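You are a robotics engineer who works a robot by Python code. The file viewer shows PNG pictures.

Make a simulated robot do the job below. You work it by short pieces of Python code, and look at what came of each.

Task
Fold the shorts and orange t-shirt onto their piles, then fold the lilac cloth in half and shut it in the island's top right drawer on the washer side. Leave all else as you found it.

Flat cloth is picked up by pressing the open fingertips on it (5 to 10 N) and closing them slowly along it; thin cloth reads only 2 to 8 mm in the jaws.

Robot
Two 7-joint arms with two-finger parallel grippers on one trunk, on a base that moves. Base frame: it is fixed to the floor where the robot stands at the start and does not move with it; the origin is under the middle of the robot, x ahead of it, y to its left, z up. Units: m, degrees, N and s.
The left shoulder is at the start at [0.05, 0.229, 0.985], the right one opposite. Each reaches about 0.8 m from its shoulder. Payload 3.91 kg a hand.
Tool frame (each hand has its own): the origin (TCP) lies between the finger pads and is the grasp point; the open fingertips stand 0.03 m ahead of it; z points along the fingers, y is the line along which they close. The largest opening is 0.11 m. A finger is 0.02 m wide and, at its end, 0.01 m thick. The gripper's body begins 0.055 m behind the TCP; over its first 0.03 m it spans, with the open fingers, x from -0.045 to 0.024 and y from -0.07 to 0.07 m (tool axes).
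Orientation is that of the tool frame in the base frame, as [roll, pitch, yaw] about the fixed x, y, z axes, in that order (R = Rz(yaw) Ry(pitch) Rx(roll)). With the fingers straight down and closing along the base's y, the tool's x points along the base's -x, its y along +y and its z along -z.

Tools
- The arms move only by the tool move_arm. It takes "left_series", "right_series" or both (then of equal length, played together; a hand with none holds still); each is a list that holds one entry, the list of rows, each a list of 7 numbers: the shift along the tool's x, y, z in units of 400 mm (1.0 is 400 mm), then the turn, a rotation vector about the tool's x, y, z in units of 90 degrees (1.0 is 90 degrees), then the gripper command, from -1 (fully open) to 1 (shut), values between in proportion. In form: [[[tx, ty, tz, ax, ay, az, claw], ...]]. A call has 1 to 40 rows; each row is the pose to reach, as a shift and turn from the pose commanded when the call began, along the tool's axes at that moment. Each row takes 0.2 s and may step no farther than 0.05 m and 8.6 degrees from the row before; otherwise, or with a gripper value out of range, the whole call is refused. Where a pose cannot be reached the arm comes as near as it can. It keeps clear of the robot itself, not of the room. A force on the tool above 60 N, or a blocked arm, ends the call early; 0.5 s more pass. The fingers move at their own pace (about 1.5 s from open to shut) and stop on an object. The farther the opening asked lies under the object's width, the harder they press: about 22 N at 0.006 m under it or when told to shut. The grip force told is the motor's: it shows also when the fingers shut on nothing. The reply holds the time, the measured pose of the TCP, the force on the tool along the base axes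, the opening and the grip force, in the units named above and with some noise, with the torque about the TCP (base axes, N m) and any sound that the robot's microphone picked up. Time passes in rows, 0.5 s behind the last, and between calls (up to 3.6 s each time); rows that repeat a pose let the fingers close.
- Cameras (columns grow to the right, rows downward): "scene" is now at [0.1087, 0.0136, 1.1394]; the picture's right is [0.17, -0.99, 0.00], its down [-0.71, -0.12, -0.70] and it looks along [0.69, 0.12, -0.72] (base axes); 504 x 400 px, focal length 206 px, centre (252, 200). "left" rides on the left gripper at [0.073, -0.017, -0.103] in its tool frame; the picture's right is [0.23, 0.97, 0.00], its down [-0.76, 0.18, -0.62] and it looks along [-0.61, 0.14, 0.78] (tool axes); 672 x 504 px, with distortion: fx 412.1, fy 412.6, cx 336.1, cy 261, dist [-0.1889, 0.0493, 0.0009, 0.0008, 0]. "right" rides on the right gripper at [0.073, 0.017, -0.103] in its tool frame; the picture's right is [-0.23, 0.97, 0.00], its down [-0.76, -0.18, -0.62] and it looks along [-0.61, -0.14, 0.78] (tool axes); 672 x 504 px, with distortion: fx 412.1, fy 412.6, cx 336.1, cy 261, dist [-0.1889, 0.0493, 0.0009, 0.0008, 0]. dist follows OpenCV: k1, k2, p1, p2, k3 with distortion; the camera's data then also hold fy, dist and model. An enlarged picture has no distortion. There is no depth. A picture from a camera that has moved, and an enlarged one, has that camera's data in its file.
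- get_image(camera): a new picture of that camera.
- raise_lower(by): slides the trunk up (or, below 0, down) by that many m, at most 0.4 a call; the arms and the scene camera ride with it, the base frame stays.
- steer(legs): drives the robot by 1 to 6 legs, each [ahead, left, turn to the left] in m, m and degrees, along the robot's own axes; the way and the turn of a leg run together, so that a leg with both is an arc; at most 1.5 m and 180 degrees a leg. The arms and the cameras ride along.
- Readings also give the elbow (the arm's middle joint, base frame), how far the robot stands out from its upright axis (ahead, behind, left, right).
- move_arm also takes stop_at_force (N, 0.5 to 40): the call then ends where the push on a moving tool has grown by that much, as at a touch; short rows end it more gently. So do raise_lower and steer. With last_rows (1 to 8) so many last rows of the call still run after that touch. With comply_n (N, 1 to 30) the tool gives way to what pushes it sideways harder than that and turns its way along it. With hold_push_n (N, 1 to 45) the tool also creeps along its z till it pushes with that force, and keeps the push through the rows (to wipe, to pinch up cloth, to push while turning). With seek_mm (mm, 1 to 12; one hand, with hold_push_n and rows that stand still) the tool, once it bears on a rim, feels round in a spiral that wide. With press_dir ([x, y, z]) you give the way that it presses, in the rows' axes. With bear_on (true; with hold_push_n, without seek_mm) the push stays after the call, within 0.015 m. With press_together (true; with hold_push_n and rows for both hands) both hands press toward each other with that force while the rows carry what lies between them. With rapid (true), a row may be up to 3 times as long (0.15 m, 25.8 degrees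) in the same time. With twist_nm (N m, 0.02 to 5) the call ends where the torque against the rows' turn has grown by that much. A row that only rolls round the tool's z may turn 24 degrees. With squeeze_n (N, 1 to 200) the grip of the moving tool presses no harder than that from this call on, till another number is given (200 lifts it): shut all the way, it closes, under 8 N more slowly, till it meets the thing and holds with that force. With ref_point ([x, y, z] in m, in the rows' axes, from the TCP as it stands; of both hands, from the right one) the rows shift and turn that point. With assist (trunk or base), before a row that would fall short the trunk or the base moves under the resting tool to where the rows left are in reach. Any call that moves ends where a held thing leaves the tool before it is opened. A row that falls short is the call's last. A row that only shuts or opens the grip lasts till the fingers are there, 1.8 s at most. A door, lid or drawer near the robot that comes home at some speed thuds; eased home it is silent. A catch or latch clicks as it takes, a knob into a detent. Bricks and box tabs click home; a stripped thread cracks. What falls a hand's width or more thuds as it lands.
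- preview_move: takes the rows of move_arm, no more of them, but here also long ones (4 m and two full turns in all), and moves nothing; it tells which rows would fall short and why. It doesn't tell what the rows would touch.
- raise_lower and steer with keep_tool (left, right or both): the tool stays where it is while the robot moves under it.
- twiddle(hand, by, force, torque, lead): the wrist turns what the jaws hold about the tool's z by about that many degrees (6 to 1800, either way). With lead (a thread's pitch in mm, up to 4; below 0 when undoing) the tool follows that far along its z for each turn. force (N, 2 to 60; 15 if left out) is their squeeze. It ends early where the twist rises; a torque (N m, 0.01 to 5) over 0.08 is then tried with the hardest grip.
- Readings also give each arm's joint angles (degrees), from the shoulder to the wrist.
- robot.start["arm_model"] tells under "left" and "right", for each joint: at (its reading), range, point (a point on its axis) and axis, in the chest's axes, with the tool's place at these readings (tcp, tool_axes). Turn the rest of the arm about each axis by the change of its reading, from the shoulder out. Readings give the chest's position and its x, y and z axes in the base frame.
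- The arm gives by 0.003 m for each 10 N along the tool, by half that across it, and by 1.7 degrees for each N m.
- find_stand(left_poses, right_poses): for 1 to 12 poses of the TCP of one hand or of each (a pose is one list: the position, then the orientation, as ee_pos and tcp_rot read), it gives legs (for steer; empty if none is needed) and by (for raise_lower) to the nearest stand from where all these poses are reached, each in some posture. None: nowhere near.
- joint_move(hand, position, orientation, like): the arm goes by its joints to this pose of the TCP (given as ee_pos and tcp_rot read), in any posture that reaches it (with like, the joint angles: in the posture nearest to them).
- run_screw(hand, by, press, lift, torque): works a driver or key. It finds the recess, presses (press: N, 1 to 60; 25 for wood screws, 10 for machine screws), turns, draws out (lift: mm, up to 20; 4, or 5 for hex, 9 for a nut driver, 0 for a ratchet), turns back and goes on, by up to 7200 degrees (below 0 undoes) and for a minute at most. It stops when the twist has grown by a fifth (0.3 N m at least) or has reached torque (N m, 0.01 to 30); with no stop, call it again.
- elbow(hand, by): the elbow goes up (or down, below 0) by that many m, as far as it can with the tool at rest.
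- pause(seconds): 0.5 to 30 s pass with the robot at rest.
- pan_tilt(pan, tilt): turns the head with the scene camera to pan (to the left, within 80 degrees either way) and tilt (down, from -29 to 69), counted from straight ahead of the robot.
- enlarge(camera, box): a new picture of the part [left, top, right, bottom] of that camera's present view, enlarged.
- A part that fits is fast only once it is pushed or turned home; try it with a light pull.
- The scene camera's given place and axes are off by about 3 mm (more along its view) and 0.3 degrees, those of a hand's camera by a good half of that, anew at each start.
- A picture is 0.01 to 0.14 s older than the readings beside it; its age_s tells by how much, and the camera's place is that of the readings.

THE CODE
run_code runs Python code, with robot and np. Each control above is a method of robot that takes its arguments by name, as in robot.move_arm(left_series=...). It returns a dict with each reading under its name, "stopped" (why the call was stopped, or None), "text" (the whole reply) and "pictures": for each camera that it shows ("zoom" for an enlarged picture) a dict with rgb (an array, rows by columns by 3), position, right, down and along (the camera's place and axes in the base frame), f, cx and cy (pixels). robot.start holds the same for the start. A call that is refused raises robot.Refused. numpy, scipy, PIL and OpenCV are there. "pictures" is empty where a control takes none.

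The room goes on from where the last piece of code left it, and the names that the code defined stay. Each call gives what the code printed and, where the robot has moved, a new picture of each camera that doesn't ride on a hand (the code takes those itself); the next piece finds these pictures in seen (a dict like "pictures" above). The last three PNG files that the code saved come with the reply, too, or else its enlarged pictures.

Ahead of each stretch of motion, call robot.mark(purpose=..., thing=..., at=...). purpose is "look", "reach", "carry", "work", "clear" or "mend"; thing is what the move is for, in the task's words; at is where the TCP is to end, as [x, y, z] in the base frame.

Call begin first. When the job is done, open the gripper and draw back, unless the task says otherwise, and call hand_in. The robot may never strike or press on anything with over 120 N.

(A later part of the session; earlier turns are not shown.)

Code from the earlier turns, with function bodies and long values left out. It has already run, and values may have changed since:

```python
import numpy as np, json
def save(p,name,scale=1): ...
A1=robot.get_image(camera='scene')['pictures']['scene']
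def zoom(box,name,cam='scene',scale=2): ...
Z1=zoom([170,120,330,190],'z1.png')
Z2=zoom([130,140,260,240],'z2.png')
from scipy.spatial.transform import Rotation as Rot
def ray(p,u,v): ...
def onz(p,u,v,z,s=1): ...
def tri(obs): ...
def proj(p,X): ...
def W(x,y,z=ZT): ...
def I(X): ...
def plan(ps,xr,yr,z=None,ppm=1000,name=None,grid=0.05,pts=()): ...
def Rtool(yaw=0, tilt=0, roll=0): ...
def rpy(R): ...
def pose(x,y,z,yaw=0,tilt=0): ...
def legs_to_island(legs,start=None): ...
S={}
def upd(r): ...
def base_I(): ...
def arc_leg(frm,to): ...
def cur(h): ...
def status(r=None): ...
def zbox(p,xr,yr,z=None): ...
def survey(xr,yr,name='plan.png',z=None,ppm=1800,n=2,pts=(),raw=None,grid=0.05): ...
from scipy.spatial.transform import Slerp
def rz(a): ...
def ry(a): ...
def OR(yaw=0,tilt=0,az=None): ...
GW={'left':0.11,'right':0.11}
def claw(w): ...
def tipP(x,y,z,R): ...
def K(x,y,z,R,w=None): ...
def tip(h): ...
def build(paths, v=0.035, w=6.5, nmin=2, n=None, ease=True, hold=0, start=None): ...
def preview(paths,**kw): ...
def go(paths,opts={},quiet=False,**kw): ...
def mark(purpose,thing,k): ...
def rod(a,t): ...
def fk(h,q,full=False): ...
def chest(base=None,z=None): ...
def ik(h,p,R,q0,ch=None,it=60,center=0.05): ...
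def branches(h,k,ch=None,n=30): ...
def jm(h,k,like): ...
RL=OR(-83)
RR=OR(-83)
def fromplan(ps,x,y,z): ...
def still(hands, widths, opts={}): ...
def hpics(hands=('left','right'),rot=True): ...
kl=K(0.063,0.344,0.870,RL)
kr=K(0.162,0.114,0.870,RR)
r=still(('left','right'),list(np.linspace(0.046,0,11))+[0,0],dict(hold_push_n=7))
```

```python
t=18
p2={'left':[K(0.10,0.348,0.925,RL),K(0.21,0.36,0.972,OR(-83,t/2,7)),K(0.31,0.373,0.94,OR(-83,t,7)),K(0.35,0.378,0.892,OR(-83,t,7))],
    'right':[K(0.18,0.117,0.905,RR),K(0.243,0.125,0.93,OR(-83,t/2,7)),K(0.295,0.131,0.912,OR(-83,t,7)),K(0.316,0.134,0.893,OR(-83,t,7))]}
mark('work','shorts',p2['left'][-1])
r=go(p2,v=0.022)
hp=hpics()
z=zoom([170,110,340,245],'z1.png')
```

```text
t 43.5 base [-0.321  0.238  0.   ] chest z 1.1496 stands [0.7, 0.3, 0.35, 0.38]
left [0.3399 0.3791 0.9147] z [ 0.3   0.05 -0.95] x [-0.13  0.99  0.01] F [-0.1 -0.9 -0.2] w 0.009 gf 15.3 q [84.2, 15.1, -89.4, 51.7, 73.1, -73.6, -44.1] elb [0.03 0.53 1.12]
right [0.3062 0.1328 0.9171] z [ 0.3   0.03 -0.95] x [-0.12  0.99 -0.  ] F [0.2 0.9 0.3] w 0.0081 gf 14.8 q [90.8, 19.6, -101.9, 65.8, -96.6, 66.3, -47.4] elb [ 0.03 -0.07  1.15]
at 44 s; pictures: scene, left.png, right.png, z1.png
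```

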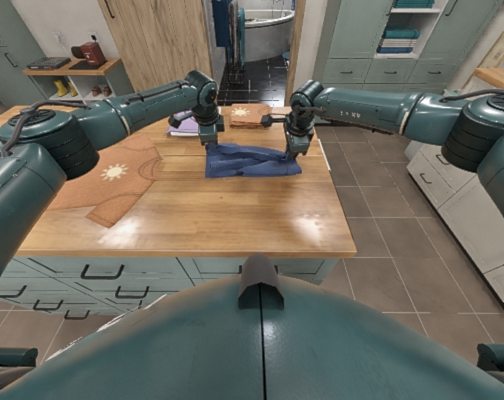

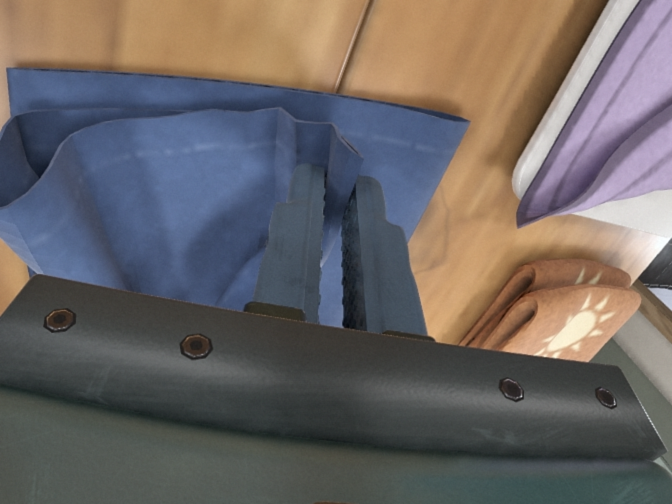

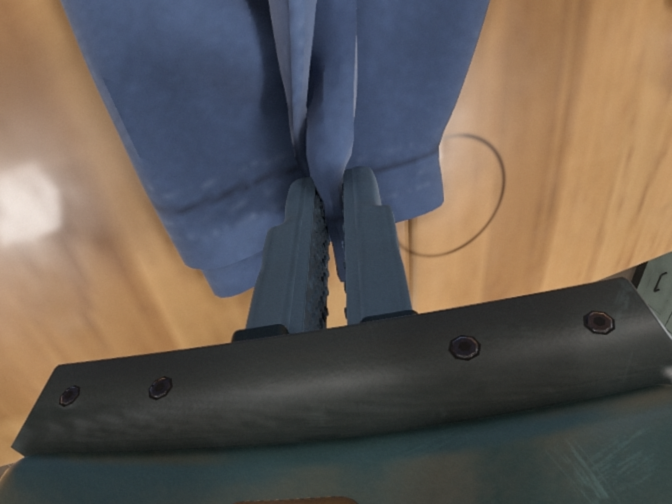

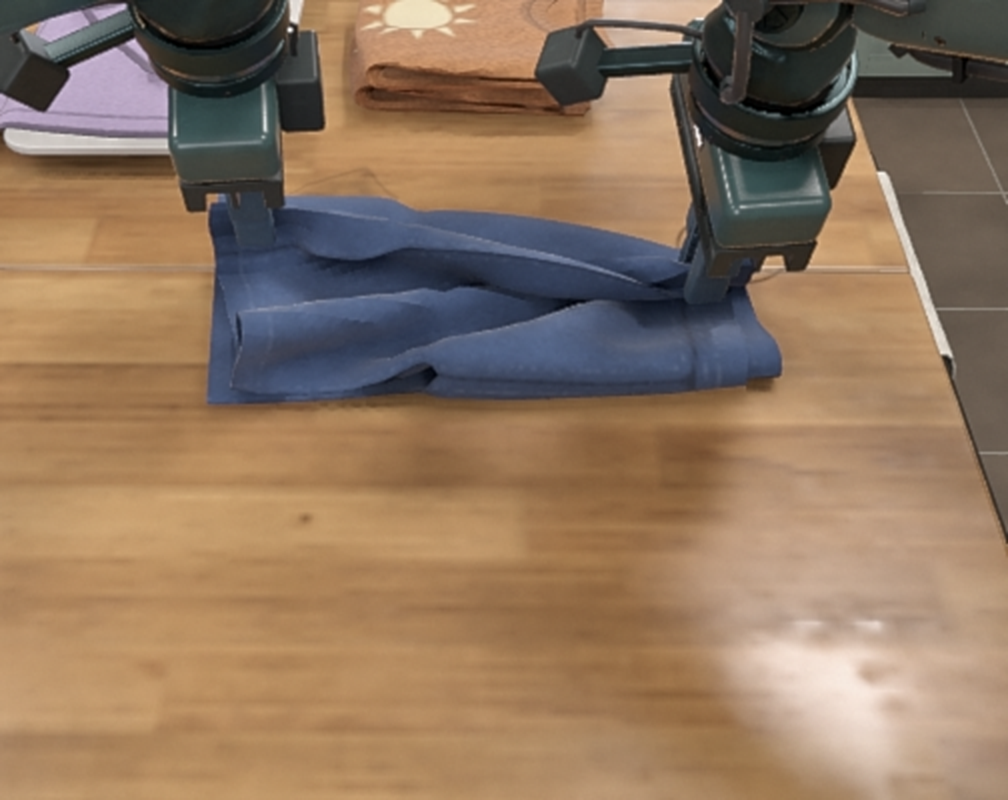

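```python
z=zoom([198,130,308,190],'z1.png')
plan([hp['left']],(0.18,0.48),(0.25,0.48),z=0.861,ppm=3000,name='pl.png')
plan([hp['right']],(0.18,0.48),(0.03,0.3),z=0.861,ppm=3000,name='pr.png')
print(tip('left'),tip('right'))
```

```text
[0.3489 0.3805 0.8861] [0.3153 0.1339 0.8885]
at 44 s; pictures: z1.png, pl.png, pr.png
```

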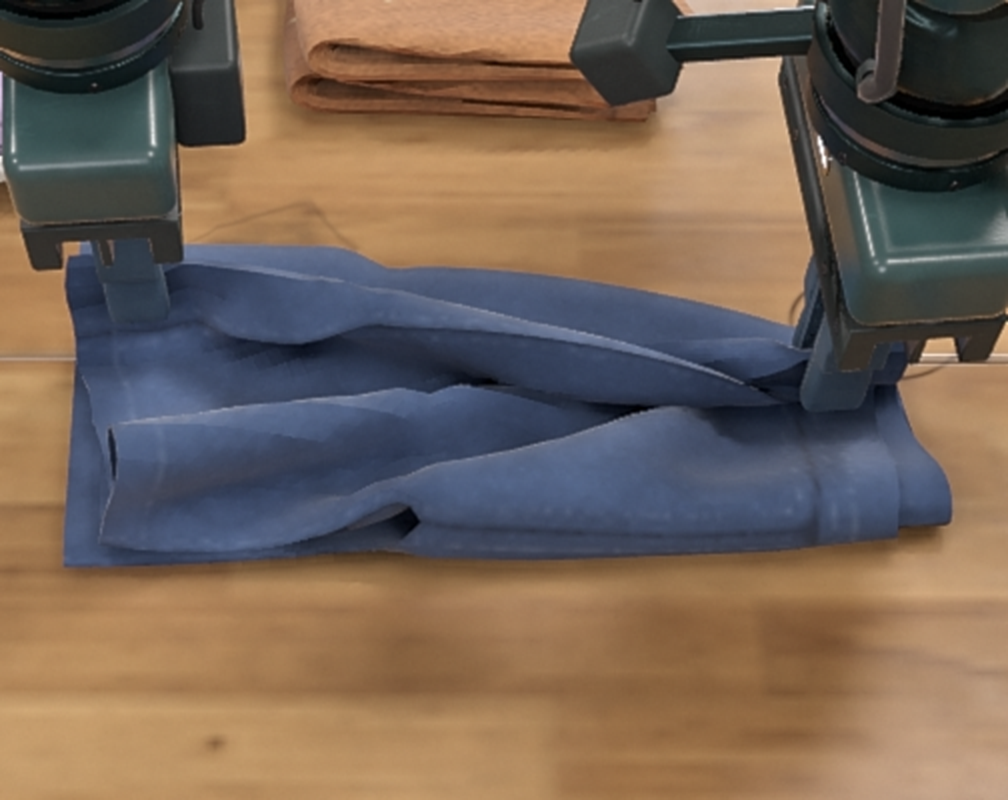

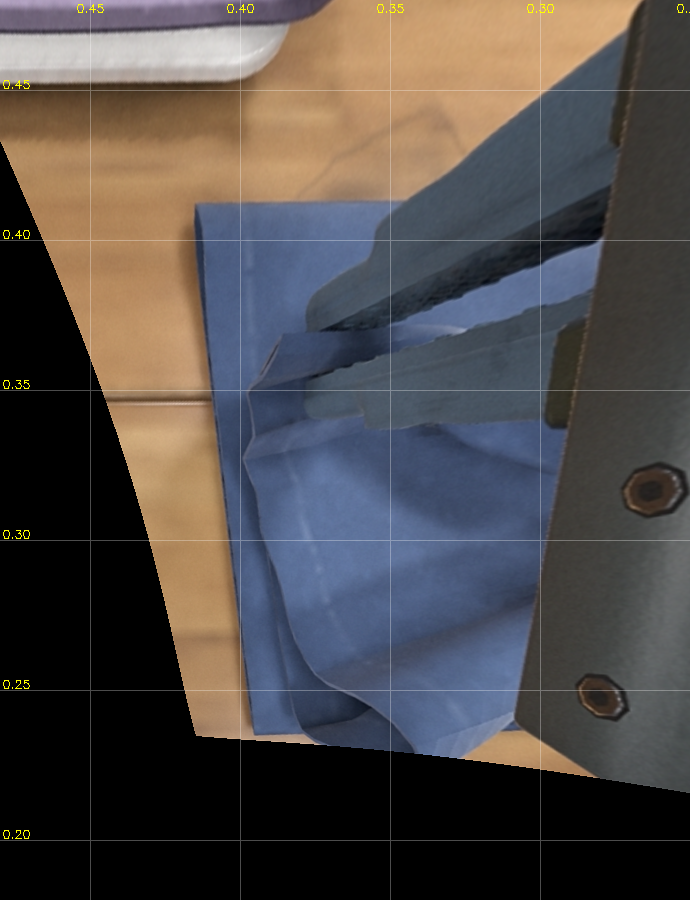

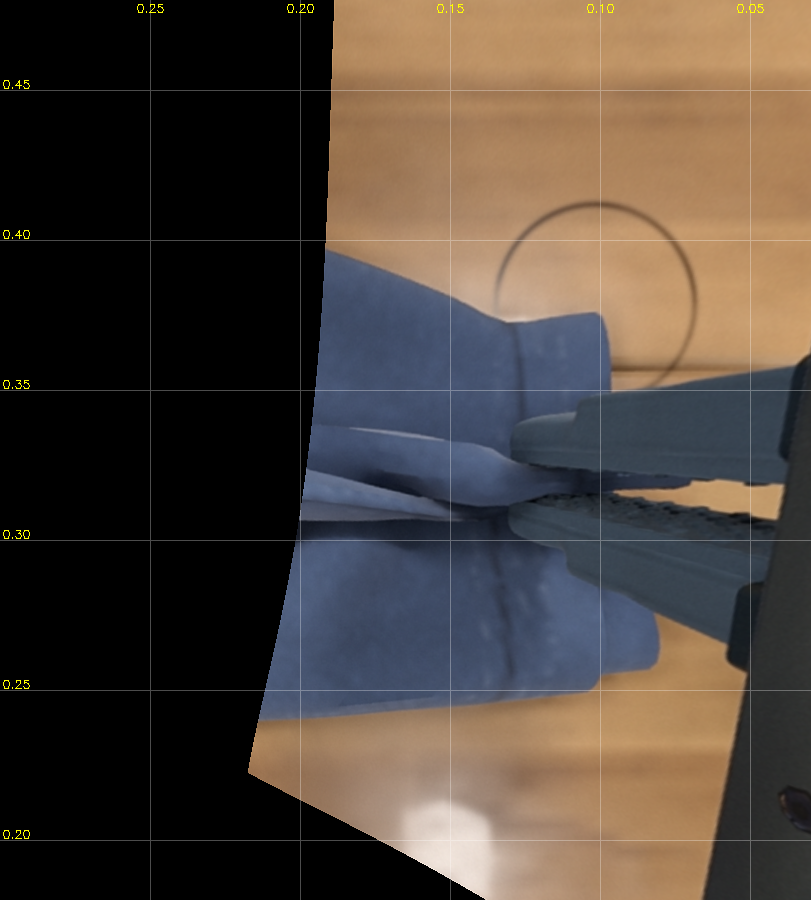

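```python
t=22; Rr=OR(-83,t,7)
p2={'left':[K(0.361,0.386,0.878,Rr),K(0.363,0.386,0.875,Rr,0.008),K(0.375,0.387,0.875,Rr,0.034)],
    'right':[K(0.326,0.131,0.884,Rr),K(0.328,0.131,0.882,Rr,0.008),K(0.340,0.132,0.882,Rr,0.034)]}
mark('work','shorts',p2['left'][-1])
preview(p2,v=0.008)
r=go(p2,v=0.008,hold=1)
hp=hpics()
z=zoom([198,130,308,190],'z1.png')
```

```text
5 rows; every row is in reach
t 45.3 base [-0.321  0.238  0.   ] chest z 1.147 stands [0.72, 0.3, 0.34, 0.38]
left [0.3641 0.3858 0.9032] z [ 0.37  0.04 -0.93] x [-0.12  0.99 -0.  ] F [-0.1  0.1  0. ] w 0.0341 gf 0.1 q [84.0, 12.9, -92.0, 45.5, 73.4, -67.1, -46.7] elb [0.03 0.52 1.11]
right [0.329  0.1301 0.91  ] z [ 0.37  0.05 -0.93] x [-0.12  0.99  0.  ] F [-0.3 -0.4  0.7] w 0.0341 gf 0.3 q [90.8, 18.3, -104.3, 62.4, -97.7, 60.8, -48.0] elb [ 0.03 -0.07  1.15]
at 45 s; pictures: scene, left.png, right.png, z1.png
```

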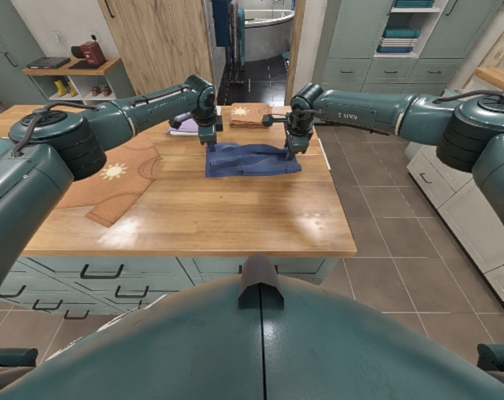

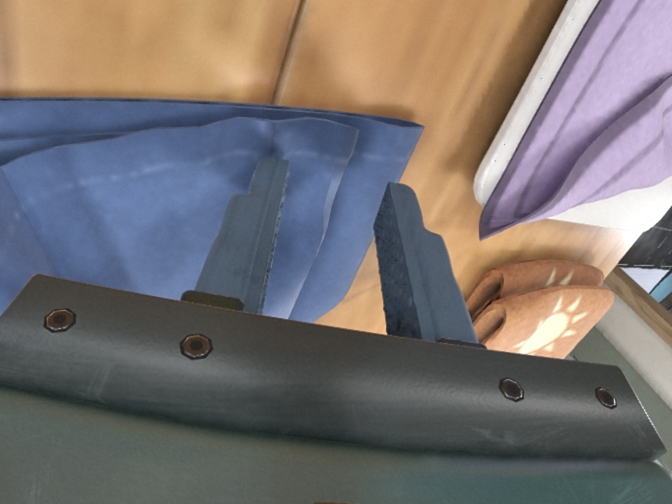

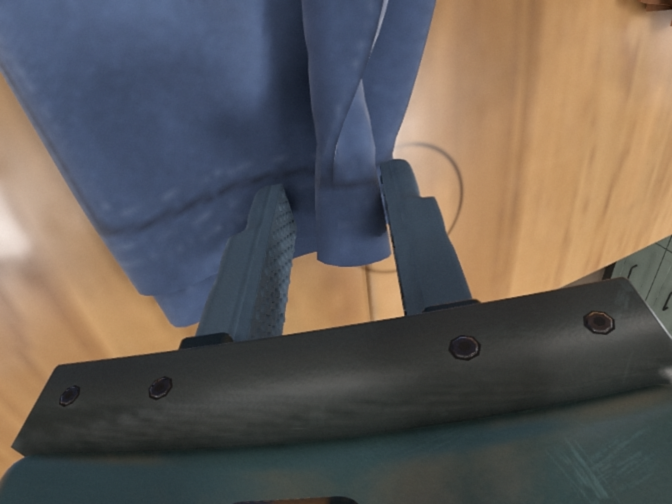

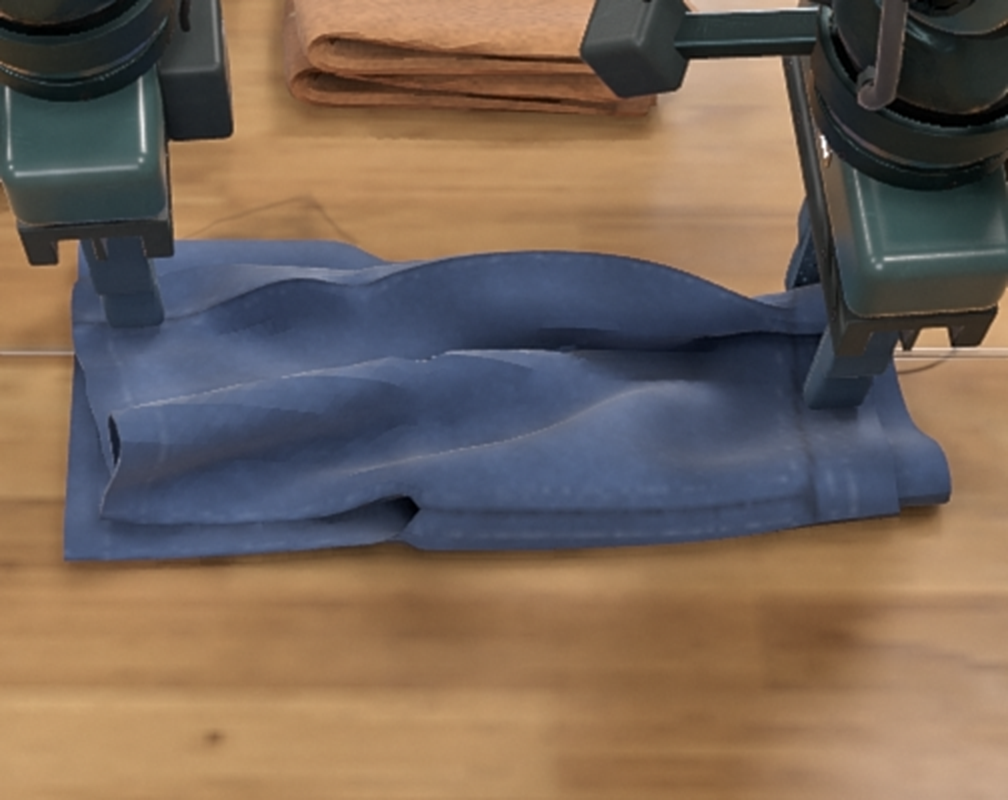

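```python
Rr=OR(-83,27,7)
p2={'left':[K(0.395,0.388,0.877,Rr),K(0.40,0.39,0.90,Rr),K(0.35,0.42,0.96,OR(-83,22,7))],
    'right':[K(0.372,0.135,0.880,Rr),K(0.388,0.135,0.90,Rr),K(0.36,0.11,0.96,OR(-75,22,7))]}
mark('clear','shorts',p2['left'][-1])
preview(p2,v=0.018)
r=go(p2,v=0.018)
hp=hpics()
z=zoom([198,130,308,190],'z1.png')
```

```text
9 rows; every row is in reach
t 47.7 base [-0.321  0.238  0.   ] chest z 1.1536 stands [0.71, 0.3, 0.4, 0.38]
left [0.3386 0.4187 0.9873] z [ 0.38  0.04 -0.92] x [-0.12  0.99 -0.01] F [0.1 0.5 0. ] w 0.0341 gf 0.1 q [90.0, 24.3, -88.1, 62.6, 73.2, -75.9, -43.0] elb [0.02 0.58 1.15]
right [0.3494 0.1079 0.9867] z [ 0.37  0.05 -0.93] x [-0.25  0.97 -0.05] F [ 0.3 -0.   0.1] w 0.0341 gf 0.1 q [95.8, 18.8, -100.1, 56.8, -92.5, 67.3, -64.9] elb [ 0.03 -0.07  1.18]
at 48 s; pictures: scene, left.png, right.png, z1.png
```

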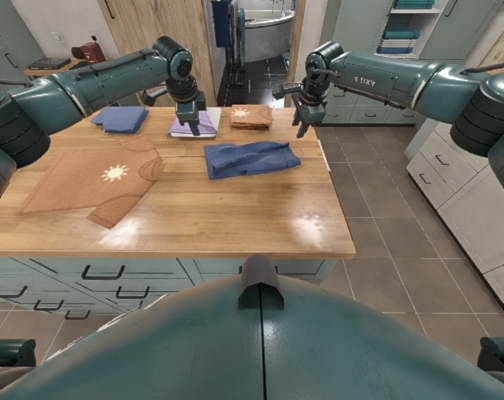

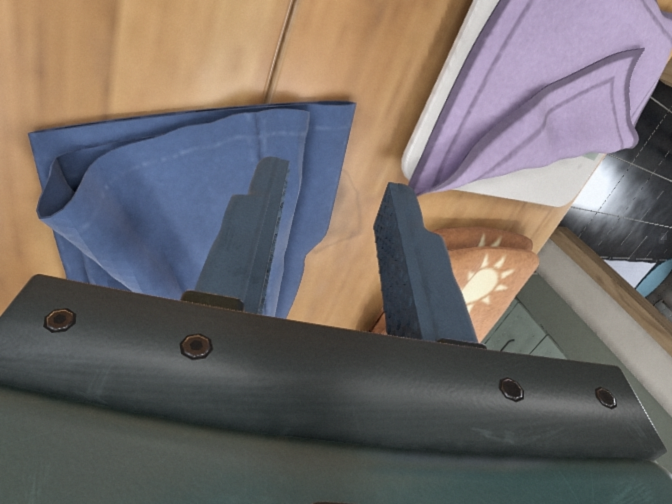

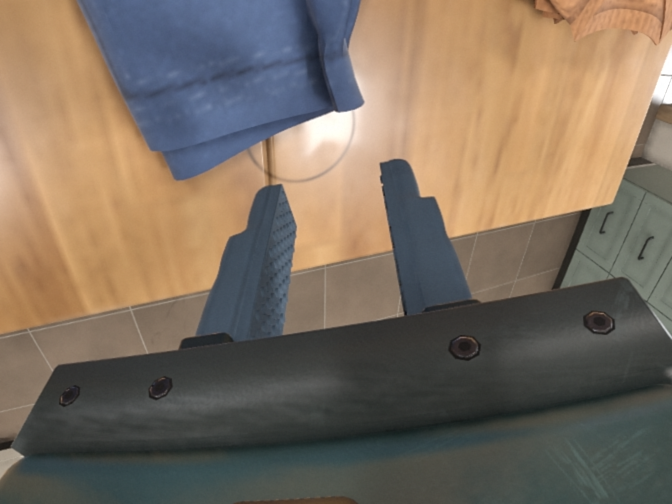

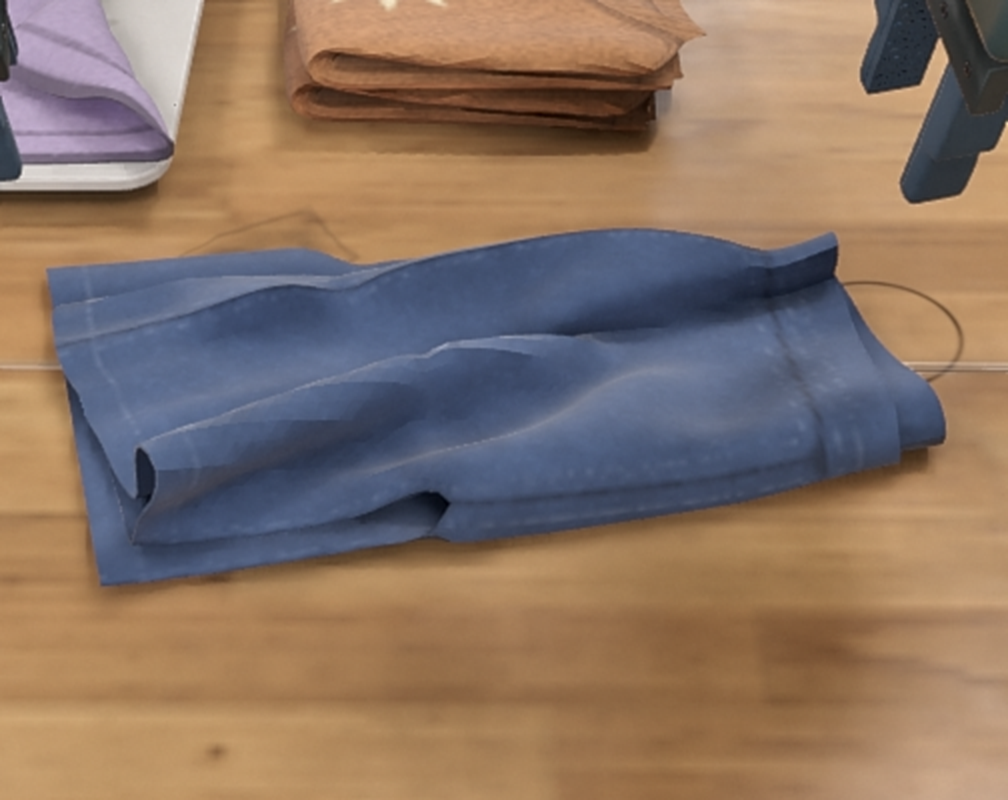

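```python
PB3=survey((0.18,0.52),(0.03,0.48),z=0.863,ppm=2200)
plan([hp['left']],(0.18,0.48),(0.15,0.48),z=0.861,ppm=2500,name='pl.png')
plan([hp['right']],(0.18,0.48),(0.03,0.36),z=0.868,ppm=2500,name='pr.png')
```

```text
at 48 s; pictures: plan.png, pl.png, pr.png
```

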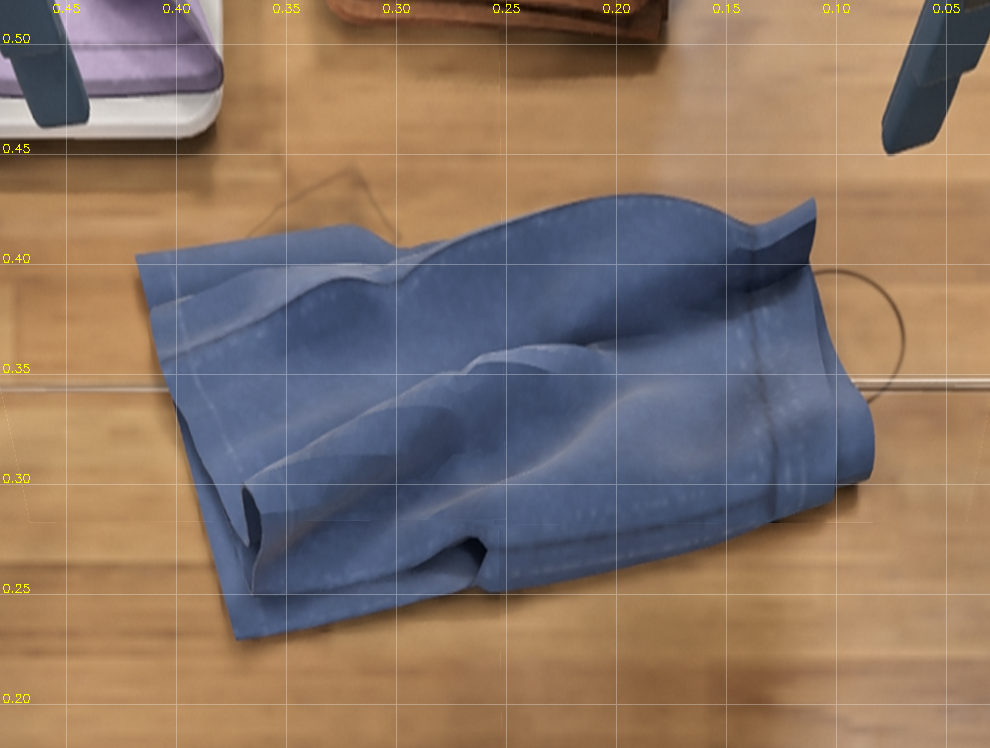

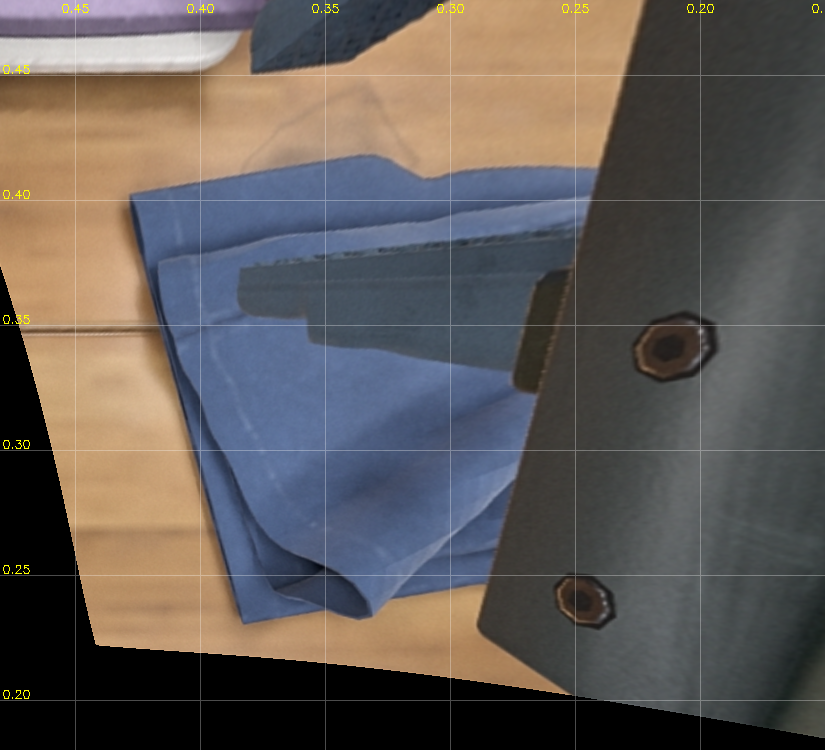

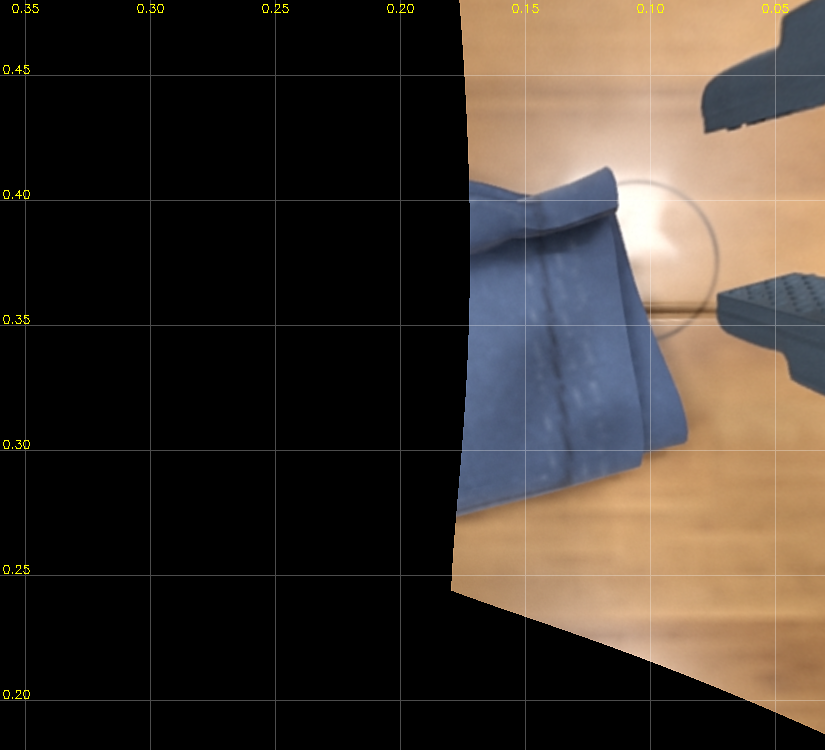

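```python
z1=zoom([90,0,390,200],'z1.png',cam='right',scale=1.5)
z2=zoom([10,80,370,330],'z2.png',cam='left',scale=1.5)
P=PB3
print('ridge top',I(tri([(hp['left'],39,215,1),fromplan(P,0.297,0.369,0.863)])[0]))
print('waist curl',I(tri([(hp['right'],338,111,1),fromplan(P,0.429,0.110,0.863)])[0]))
```

```text
ridge top [0.2441 0.3596 0.9044]
waist curl [0.388  0.1193 0.8907]
at 48 s; pictures: z1.png, z2.png
```

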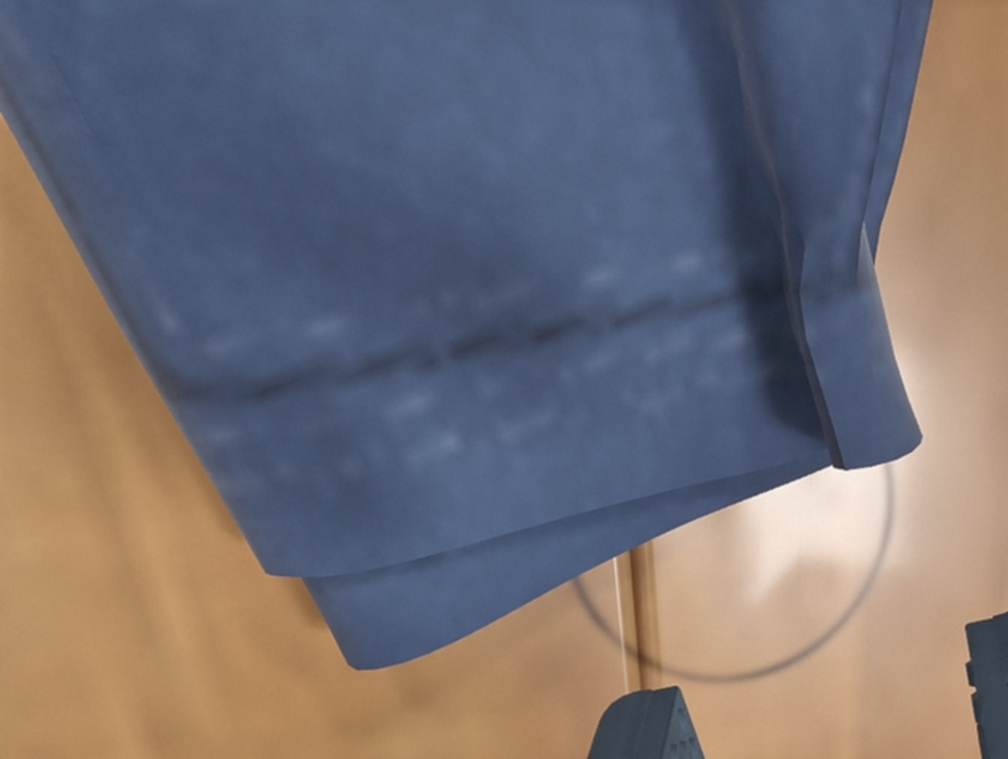

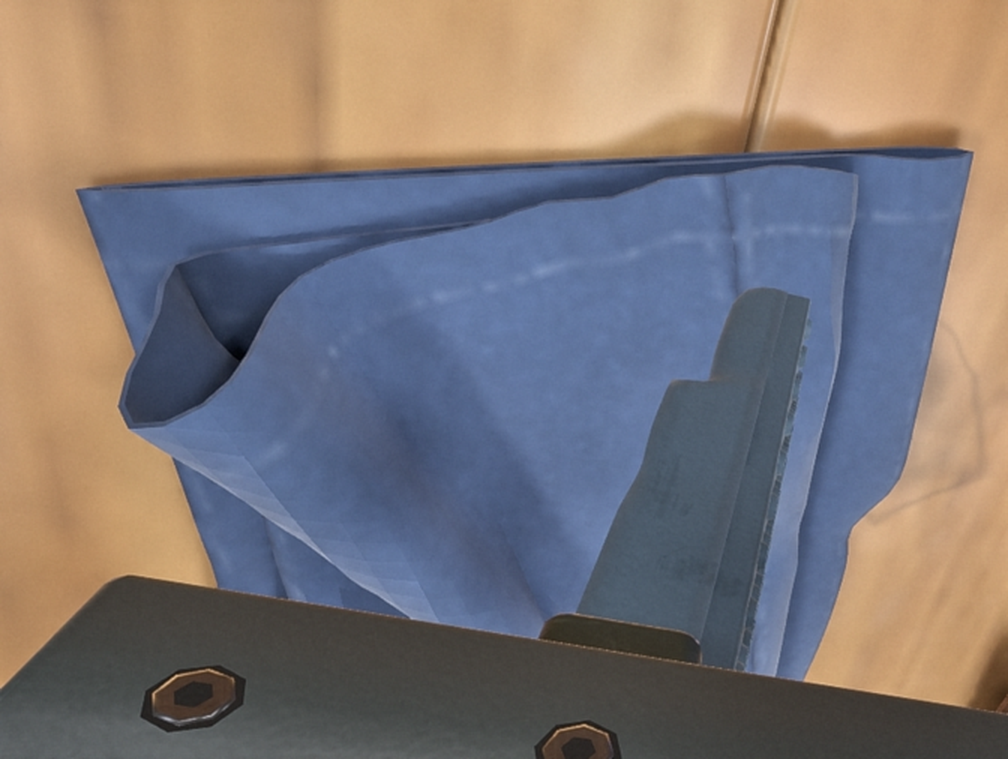

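```python
PT=survey((0.0,0.52),(0.48,1.02),z=0.86,ppm=1900)
plan([A1,Z1,Z2],(0.0,0.52),(0.48,1.02),z=0.86,ppm=1900,name='p2.png')
```

```text
at 48 s; pictures: plan.png, p2.png
```

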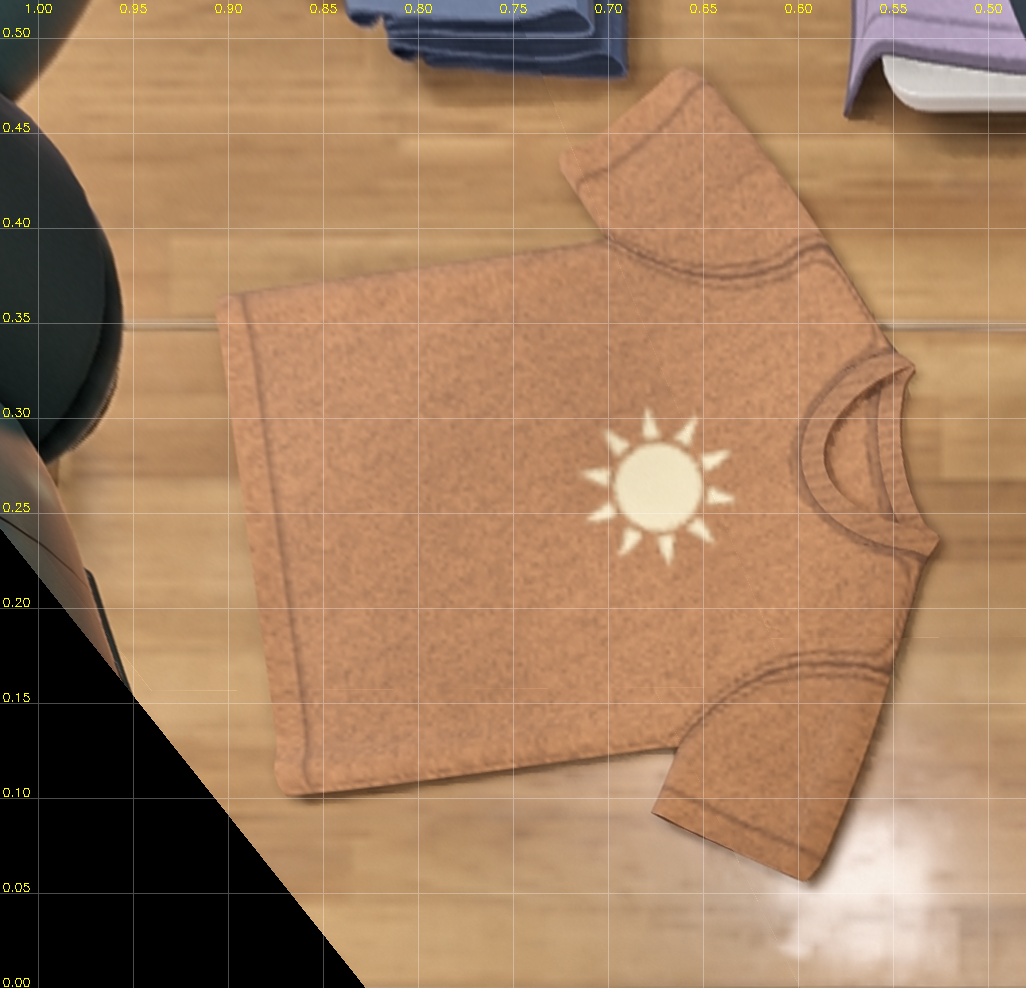

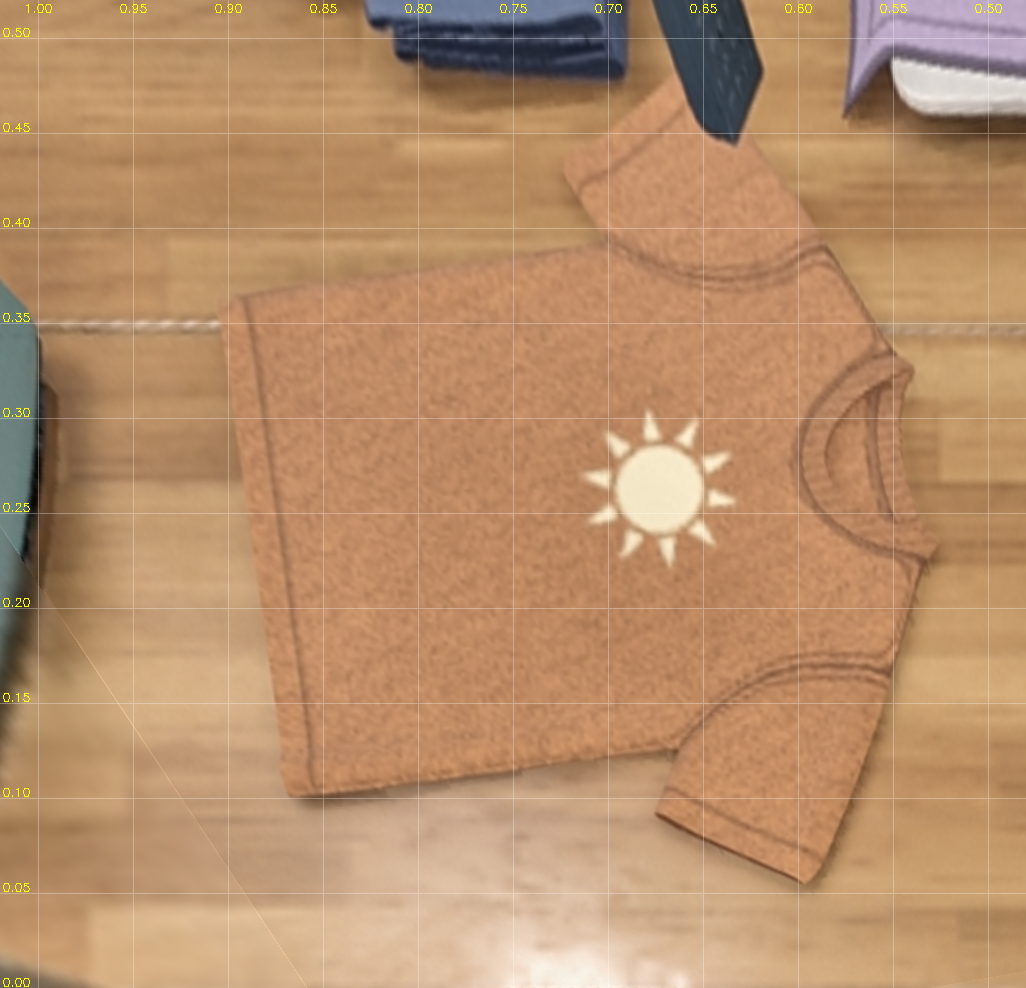

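```python
def sim(h,ks,ch,q0=None,steps=4,start=None):
    q=np.array(S[h+'_joint angles'] if q0 is None else q0,float); out=[]
    c,Rc=ch; x,Rx=fk(h,q); p0,Rp=c+Rc@x,Rc@Rx
    for k in ks:
        sl=Slerp([0,1],Rot.from_matrix([Rp,k[1]])); we=0
        for s in np.linspace(0,1,steps+1)[1:]:
            q,e,el,mg=ik(h,p0+(k[0]-p0)*s,sl(s).as_matrix(),q,ch,it=25); we=max(we,e)
        print(h,I(k[0]).round(3),'err',round(we,4),'q',q.round(),'elb',el.round(2),'mg',round(mg)); p0,Rp=k[0],k[1]
    return q
NK=np.array([0.28,0.5325]); an=np.radians(7.6); un=np.array([np.cos(an),np.sin(an)]); uu=np.array([-np.sin(an),np.cos(an)])
def SH(u,n): return NK+u*uu+n*un
gl=SH(0.31,-0.075); gr=SH(0.085,-0.075); print(gl,gr)
ch=chest(base=(-0.32,0.71,0),z=1.17)
for h,g,y in(('left',gl,0.83),('right',gr,0.605)):
    sim(h,[K(*g,0.86,OR(-82.4)),K(0.2,y,0.975,OR(-90,15,0)),K(0.085,y,0.872,OR(-90,50,0)),K(0.03,y,0.93,OR(-90,45,0)),K(0.2,y,0.86,OR(-90)),K(0.08,y,0.97,OR(-90,-10,0)),K(0.17,y,0.872,OR(-90,-40,0)),K(0.2,y,0.92,OR(-90,-35,0))],ch)
```

```text
[0.1647 0.8299] [0.1944 0.6068]
left [0.165 0.83  0.89 ] err 0.0 q [ 75.  31. -85.  91.  77. -87. -22.] elb [-0.    1.08  1.1 ] mg 28
left [0.192 0.83  1.004] err 0.0 q [ 89.  33. -86.  99.  76. -87. -25.] elb [-0.    1.09  1.17] mg 28
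left [0.062 0.83  0.891] err 0.0 q [ 47.  42. -87. 136.  -1. -94.  -2.] elb [-0.09  1.13  1.01] mg 8
left [0.009 0.83  0.951] err 0.0644 q [  29.   33.  -63.  143.   -1. -113.  -23.] elb [-0.13  1.09  0.94] mg 1
left [0.2  0.83 0.89] err 0.0 q [ 74.  26. -82.  81.  76. -89. -37.] elb [0.01 1.06 1.09] mg 26
left [0.085 0.83  1.   ] err 0.0 q [ 91.  36. -88. 105. 101. -95. -20.] elb [-0.01  1.1   1.18] mg 20
left [0.189 0.83  0.895] err 0.0195 q [  76.    1.  -84.   23.   95. -114.  -65.] elb [0.03 0.92 1.1 ] mg 1
left [0.217 0.83  0.945] err 0.0344 q [  82.   -4.  -78.   14.   87. -114.  -70.] elb [0.04 0.9  1.13] mg 1
right [0.194 0.607 0.89 ] err 0.0 q [ 85.  24. -99.  81. -93.  78. -40.] elb [0.02 0.37 1.14] mg 37
right [0.192 0.605 1.004] err 0.0 q [ 98.  31. -98.  98. -97.  80. -22.] elb [0.   0.34 1.21] mg 35
right [0.062 0.605 0.891] err 0.0122 q [  87.   28. -126.  134. -163.   92.   33.] elb [0.01 0.35 1.14] mg 1
right [0.009 0.605 0.951] err 0.0496 q [  99.   24. -123.  143. -146.   96.   40.] elb [0.02 0.37 1.21] mg 1
right [0.2   0.605 0.89 ] err 0.0 q [ 85.  24. -99.  80. -93.  78. -34.] elb [0.02 0.37 1.14] mg 37
right [0.085 0.605 1.   ] err 0.0 q [ 99.  33. -98. 104. -74.  89. -20.] elb [-0.    0.33  1.21] mg 26
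right [0.189 0.605 0.895] err 0.0017 q [ 79.  -3. -98.  19. -72. 114. -67.] elb [0.03 0.52 1.11] mg 1
right [0.217 0.605 0.945] err 0.0213 q [ 84.  -8. -94.   8. -78. 114. -73.] elb [0.03 0.54 1.13] mg 1
at 48 s; pictures: none, as the robot has not moved
```

```python
for cz in (1.24,1.28):
  ch=chest(base=(-0.315,0.715,0),z=cz); print(cz)
  for h,g,y in(('left',gl,0.83),('right',gr,0.605)):
    sim(h,[K(*g,0.86,OR(-82.4)),K(0.17,y,0.975,OR(-90,15,0)),K(0.05,y,0.872,OR(-90,45,0)),K(0.03,y,0.93,OR(-90,35,0)),K(0.17,y,0.86,OR(-90)),K(0.04,y,0.97,OR(-90,-10,0)),K(0.15,y,0.872,OR(-90,-38,0)),K(0.175,y,0.92,OR(-90,-30,0))],ch)
```

```text
1.24
left [0.165 0.83  0.89 ] err 0.0 q [ 65.  28. -84.  86.  69. -83. -24.] elb [-0.01  1.07  1.12] mg 32
left [0.162 0.83  1.004] err 0.0 q [ 79.  35. -86. 106.  66. -85. -19.] elb [-0.    1.11  1.19] mg 30
left [0.029 0.83  0.893] err 0.0 q [ 29.  40. -82. 131. -11. -90.  -6.] elb [-0.14  1.13  1.02] mg 13
left [0.013 0.83  0.955] err 0.0 q [  19.   32.  -58.  141.    2. -105.  -26.] elb [-0.17  1.09  0.99] mg 3
left [0.17 0.83 0.89] err 0.0 q [ 62.  27. -79.  85.  66. -86. -34.] elb [-0.01  1.07  1.11] mg 29
left [0.045 0.83  1.   ] err 0.0 q [ 81.  38. -90. 114.  91. -90. -13.] elb [-0.01  1.12  1.2 ] mg 25
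left [0.168 0.83  0.896] err 0.0 q [  68.    6.  -81.   34.   91. -109.  -60.] elb [0.02 0.95 1.13] mg 6
left [0.19  0.83  0.946] err 0.0 q [  73.   11.  -81.   46.   92. -107.  -53.] elb [0.03 0.98 1.15] mg 8
right [0.194 0.607 0.89 ] err 0.0 q [ 77.  24. -99.  77. -99.  73. -42.] elb [0.02 0.38 1.17] mg 42
right [0.162 0.605 1.004] err 0.0 q [  89.   34.  -98.  106. -108.   77.  -15.] elb [0.   0.33 1.23] mg 38
right [0.029 0.605 0.893] err 0.0281 q [  85.   19. -139.  131. -163.   89.   47.] elb [0.03 0.4  1.2 ] mg 1
right [0.013 0.605 0.955] err 0.0098 q [  81.   33. -117.  141. -152.   91.   26.] elb [-0.    0.33  1.19] mg 3
right [0.17  0.605 0.89 ] err 0.0 q [  76.   27.  -99.   84. -102.   74.  -30.] elb [0.01 0.36 1.17] mg 41
right [0.045 0.605 1.   ] err 0.0 q [ 89.  36. -99. 114. -85.  84. -13.] elb [-0.    0.32  1.23] mg 30
right [0.168 0.605 0.896] err 0.0 q [ 73.   5. -98.  33. -73. 104. -61.] elb [0.03 0.48 1.15] mg 11
right [0.19  0.605 0.946] err 0.0 q [ 80.  10. -99.  46. -72. 100. -54.] elb [0.04 0.45 1.18] mg 15
1.28
left [0.165 0.83  0.89 ] err 0.0 q [ 60.  26. -82.  82.  64. -80. -27.] elb [-0.02  1.06  1.14] mg 35
left [0.162 0.83  1.004] err 0.0 q [ 72.  35. -84. 104.  60. -84. -20.] elb [-0.01  1.1   1.2 ] mg 31
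left [0.029 0.83  0.893] err 0.0 q [ 20.  39. -77. 124. -17. -82.  -9.] elb [-0.17  1.12  1.04] mg 20
left [0.013 0.83  0.955] err 0.0 q [  8.  30. -54. 136.  -6. -97. -31.] elb [-0.21  1.09  1.01] mg 8
left [0.17 0.83 0.89] err 0.0 q [ 55.  25. -73.  80.  59. -85. -38.] elb [-0.03  1.06  1.12] mg 30
left [0.045 0.83  1.   ] err 0.0 q [ 74.  37. -89. 112.  85. -89. -15.] elb [-0.02  1.11  1.21] mg 26
left [0.168 0.83  0.896] err 0.0 q [  65.   -3.  -76.   17.   81. -106.  -70.] elb [0.02 0.91 1.15] mg 9
left [0.19  0.83  0.946] err 0.0 q [  68.    8.  -77.   40.   84. -106.  -58.] elb [0.02 0.97 1.17] mg 9
right [0.194 0.607 0.89 ] err 0.0 q [  72.   22.  -99.   73. -102.   70.  -43.] elb [0.01 0.39 1.18] mg 45
right [0.162 0.605 1.004] err 0.0 q [  83.   33.  -99.  104. -113.   75.  -15.] elb [0.   0.33 1.25] mg 40
right [0.029 0.605 0.893] err 0.0274 q [  84.   11. -146.  124. -163.   86.   56.] elb [0.04 0.44 1.23] mg 1
right [0.013 0.605 0.955] err 0.0207 q [  75.   33. -119.  136. -159.   89.   26.] elb [-0.01  0.33  1.2 ] mg 5
right [0.17  0.605 0.89 ] err 0.0 q [  71.   25.  -99.   80. -105.   71.  -31.] elb [0.01 0.37 1.18] mg 44
right [0.045 0.605 1.   ] err 0.0 q [ 83.  36. -99. 112. -91.  82. -14.] elb [-0.    0.32  1.24] mg 32
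right [0.168 0.605 0.896] err 0.0 q [ 68.  -4. -95.  15. -80. 103. -71.] elb [0.02 0.53 1.16] mg 12
right [0.19  0.605 0.946] err 0.0 q [ 75.   8. -97.  39. -77.  99. -58.] elb [0.03 0.46 1.2 ] mg 16
at 48 s; pictures: none, as the robot has not moved
```

```python
for bx,by,cz in ((-0.39,0.715,1.21),(-0.39,0.74,1.21)):
  ch=chest(base=(bx,by,0),z=cz); print(bx,by,cz)
  for h,g,y in(('left',gl,0.83),('right',gr,0.605)):
    sim(h,[K(*g,0.86,OR(-82.4)),K(0.17,y,0.975,OR(-90,15,0)),K(0.055,y,0.872,OR(-90,45,0)),K(0.03,y,0.93,OR(-90,38,0))],ch)
```

```text
-0.39 0.715 1.21
left [0.165 0.83  0.89 ] err 0.0 q [ 70.  20. -80.  66.  71. -85. -37.] elb [-0.06  1.03  1.11] mg 30
left [0.162 0.83  1.004] err 0.0 q [ 82.  29. -83.  88.  70. -85. -31.] elb [-0.06  1.07  1.17] mg 30
left [0.034 0.83  0.893] err 0.0 q [ 46.  39. -82. 124.   5. -85.  -6.] elb [-0.16  1.13  1.04] mg 20
left [0.012 0.83  0.954] err 0.0 q [ 48.  39. -72. 133.  21. -98. -12.] elb [-0.15  1.12  1.05] mg 11
right [0.194 0.607 0.89 ] err 0.0 q [ 79.  14. -97.  53. -93.  76. -57.] elb [-0.04  0.43  1.15] mg 37
right [0.162 0.605 1.004] err 0.0 q [  92.   28.  -98.   87. -101.   76.  -28.] elb [-0.06  0.36  1.22] mg 39
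right [0.034 0.605 0.893] err 0.0158 q [  75.   35. -114.  124. -163.   81.   18.] elb [-0.09  0.32  1.13] mg 1
right [0.012 0.605 0.954] err 0.0 q [  81.   38. -105.  132. -148.   86.   12.] elb [-0.09  0.31  1.16] mg 12
-0.39 0.74 1.21
left [0.165 0.83  0.89 ] err 0.0 q [ 70.  16. -80.  64.  71. -85. -36.] elb [-0.05  1.03  1.11] mg 30
left [0.162 0.83  1.004] err 0.0 q [ 83.  25. -83.  86.  70. -85. -29.] elb [-0.05  1.08  1.17] mg 30
left [0.034 0.83  0.893] err 0.0 q [ 48.  34. -85. 122.   6. -88.  -4.] elb [-0.14  1.13  1.03] mg 22
left [0.012 0.83  0.954] err 0.0 q [  51.   33.  -76.  130.   21. -100.   -9.] elb [-0.13  1.12  1.04] mg 14
right [0.194 0.607 0.89 ] err 0.0 q [ 79.  17. -96.  56. -93.  76. -58.] elb [-0.04  0.44  1.15] mg 39
right [0.162 0.605 1.004] err 0.0 q [  92.   32.  -97.   89. -101.   76.  -31.] elb [-0.07  0.37  1.22] mg 39
right [0.034 0.605 0.893] err 0.0341 q [  72.   41. -111.  126. -163.   79.   14.] elb [-0.11  0.32  1.13] mg 1
right [0.012 0.605 0.954] err 0.0078 q [  74.   45.  -99.  134. -150.   86.    5.] elb [-0.12  0.31  1.14] mg 10
at 48 s; pictures: none, as the robot has not moved
```

```python
tgt=np.array([-0.38,0.71]); off=base_I()[:2]-tgt
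RS=OR(-82.4)
mark('reach','orange t-shirt',K(*gl,0.87,RS))
r=go({'left':[K(*(gl+off),0.93,RS,0.09)],'right':[K(*(gr+off),0.935,RS,0.09)]},quiet=True)
r=upd(robot.raise_lower(by=0.06))
r=upd(robot.steer(legs=[arc_leg(base_I(),(*tgt,0))])); status(r)
hp=hpics()
plan([hp['left']],(0.0,0.45),(0.6,1.0),z=0.859,ppm=2000,name='left.png',pts=[gl,SH(0.358,-0.133),SH(0.358,0.133)])
plan([hp['right']],(0.0,0.45),(0.45,0.85),z=0.866,ppm=2000,name='right.png',pts=[gr,(0.235,0.526),(0.057,0.595),(0.127,0.663),(0.264,0.673)])
```

```text
t 55.4 base [-0.385  0.724 -0.3  ] chest z 1.2112 stands [0.63, 0.3, 0.4, 0.38]
left [0.1645 0.8372 1.0207] z [-0.  0. -1.] x [-0.12  0.99  0.  ] F [0.2 0.2 0.4] w 0.0902 gf 0.1 q [88.3, 23.8, -87.3, 75.0, 87.9, -91.6, -31.5] elb [-0.04  1.06  1.2 ]
right [0.1918 0.6146 1.0254] z [ 0. -0. -1.] x [-0.13  0.99 -0.  ] F [ 0.2 -0.4 -0.1] w 0.09 gf 0.0 q [95.6, 18.2, -99.6, 64.5, -81.9, 85.3, -51.9] elb [-0.03  0.42  1.24]
at 55 s; pictures: scene, left.png, right.png
```

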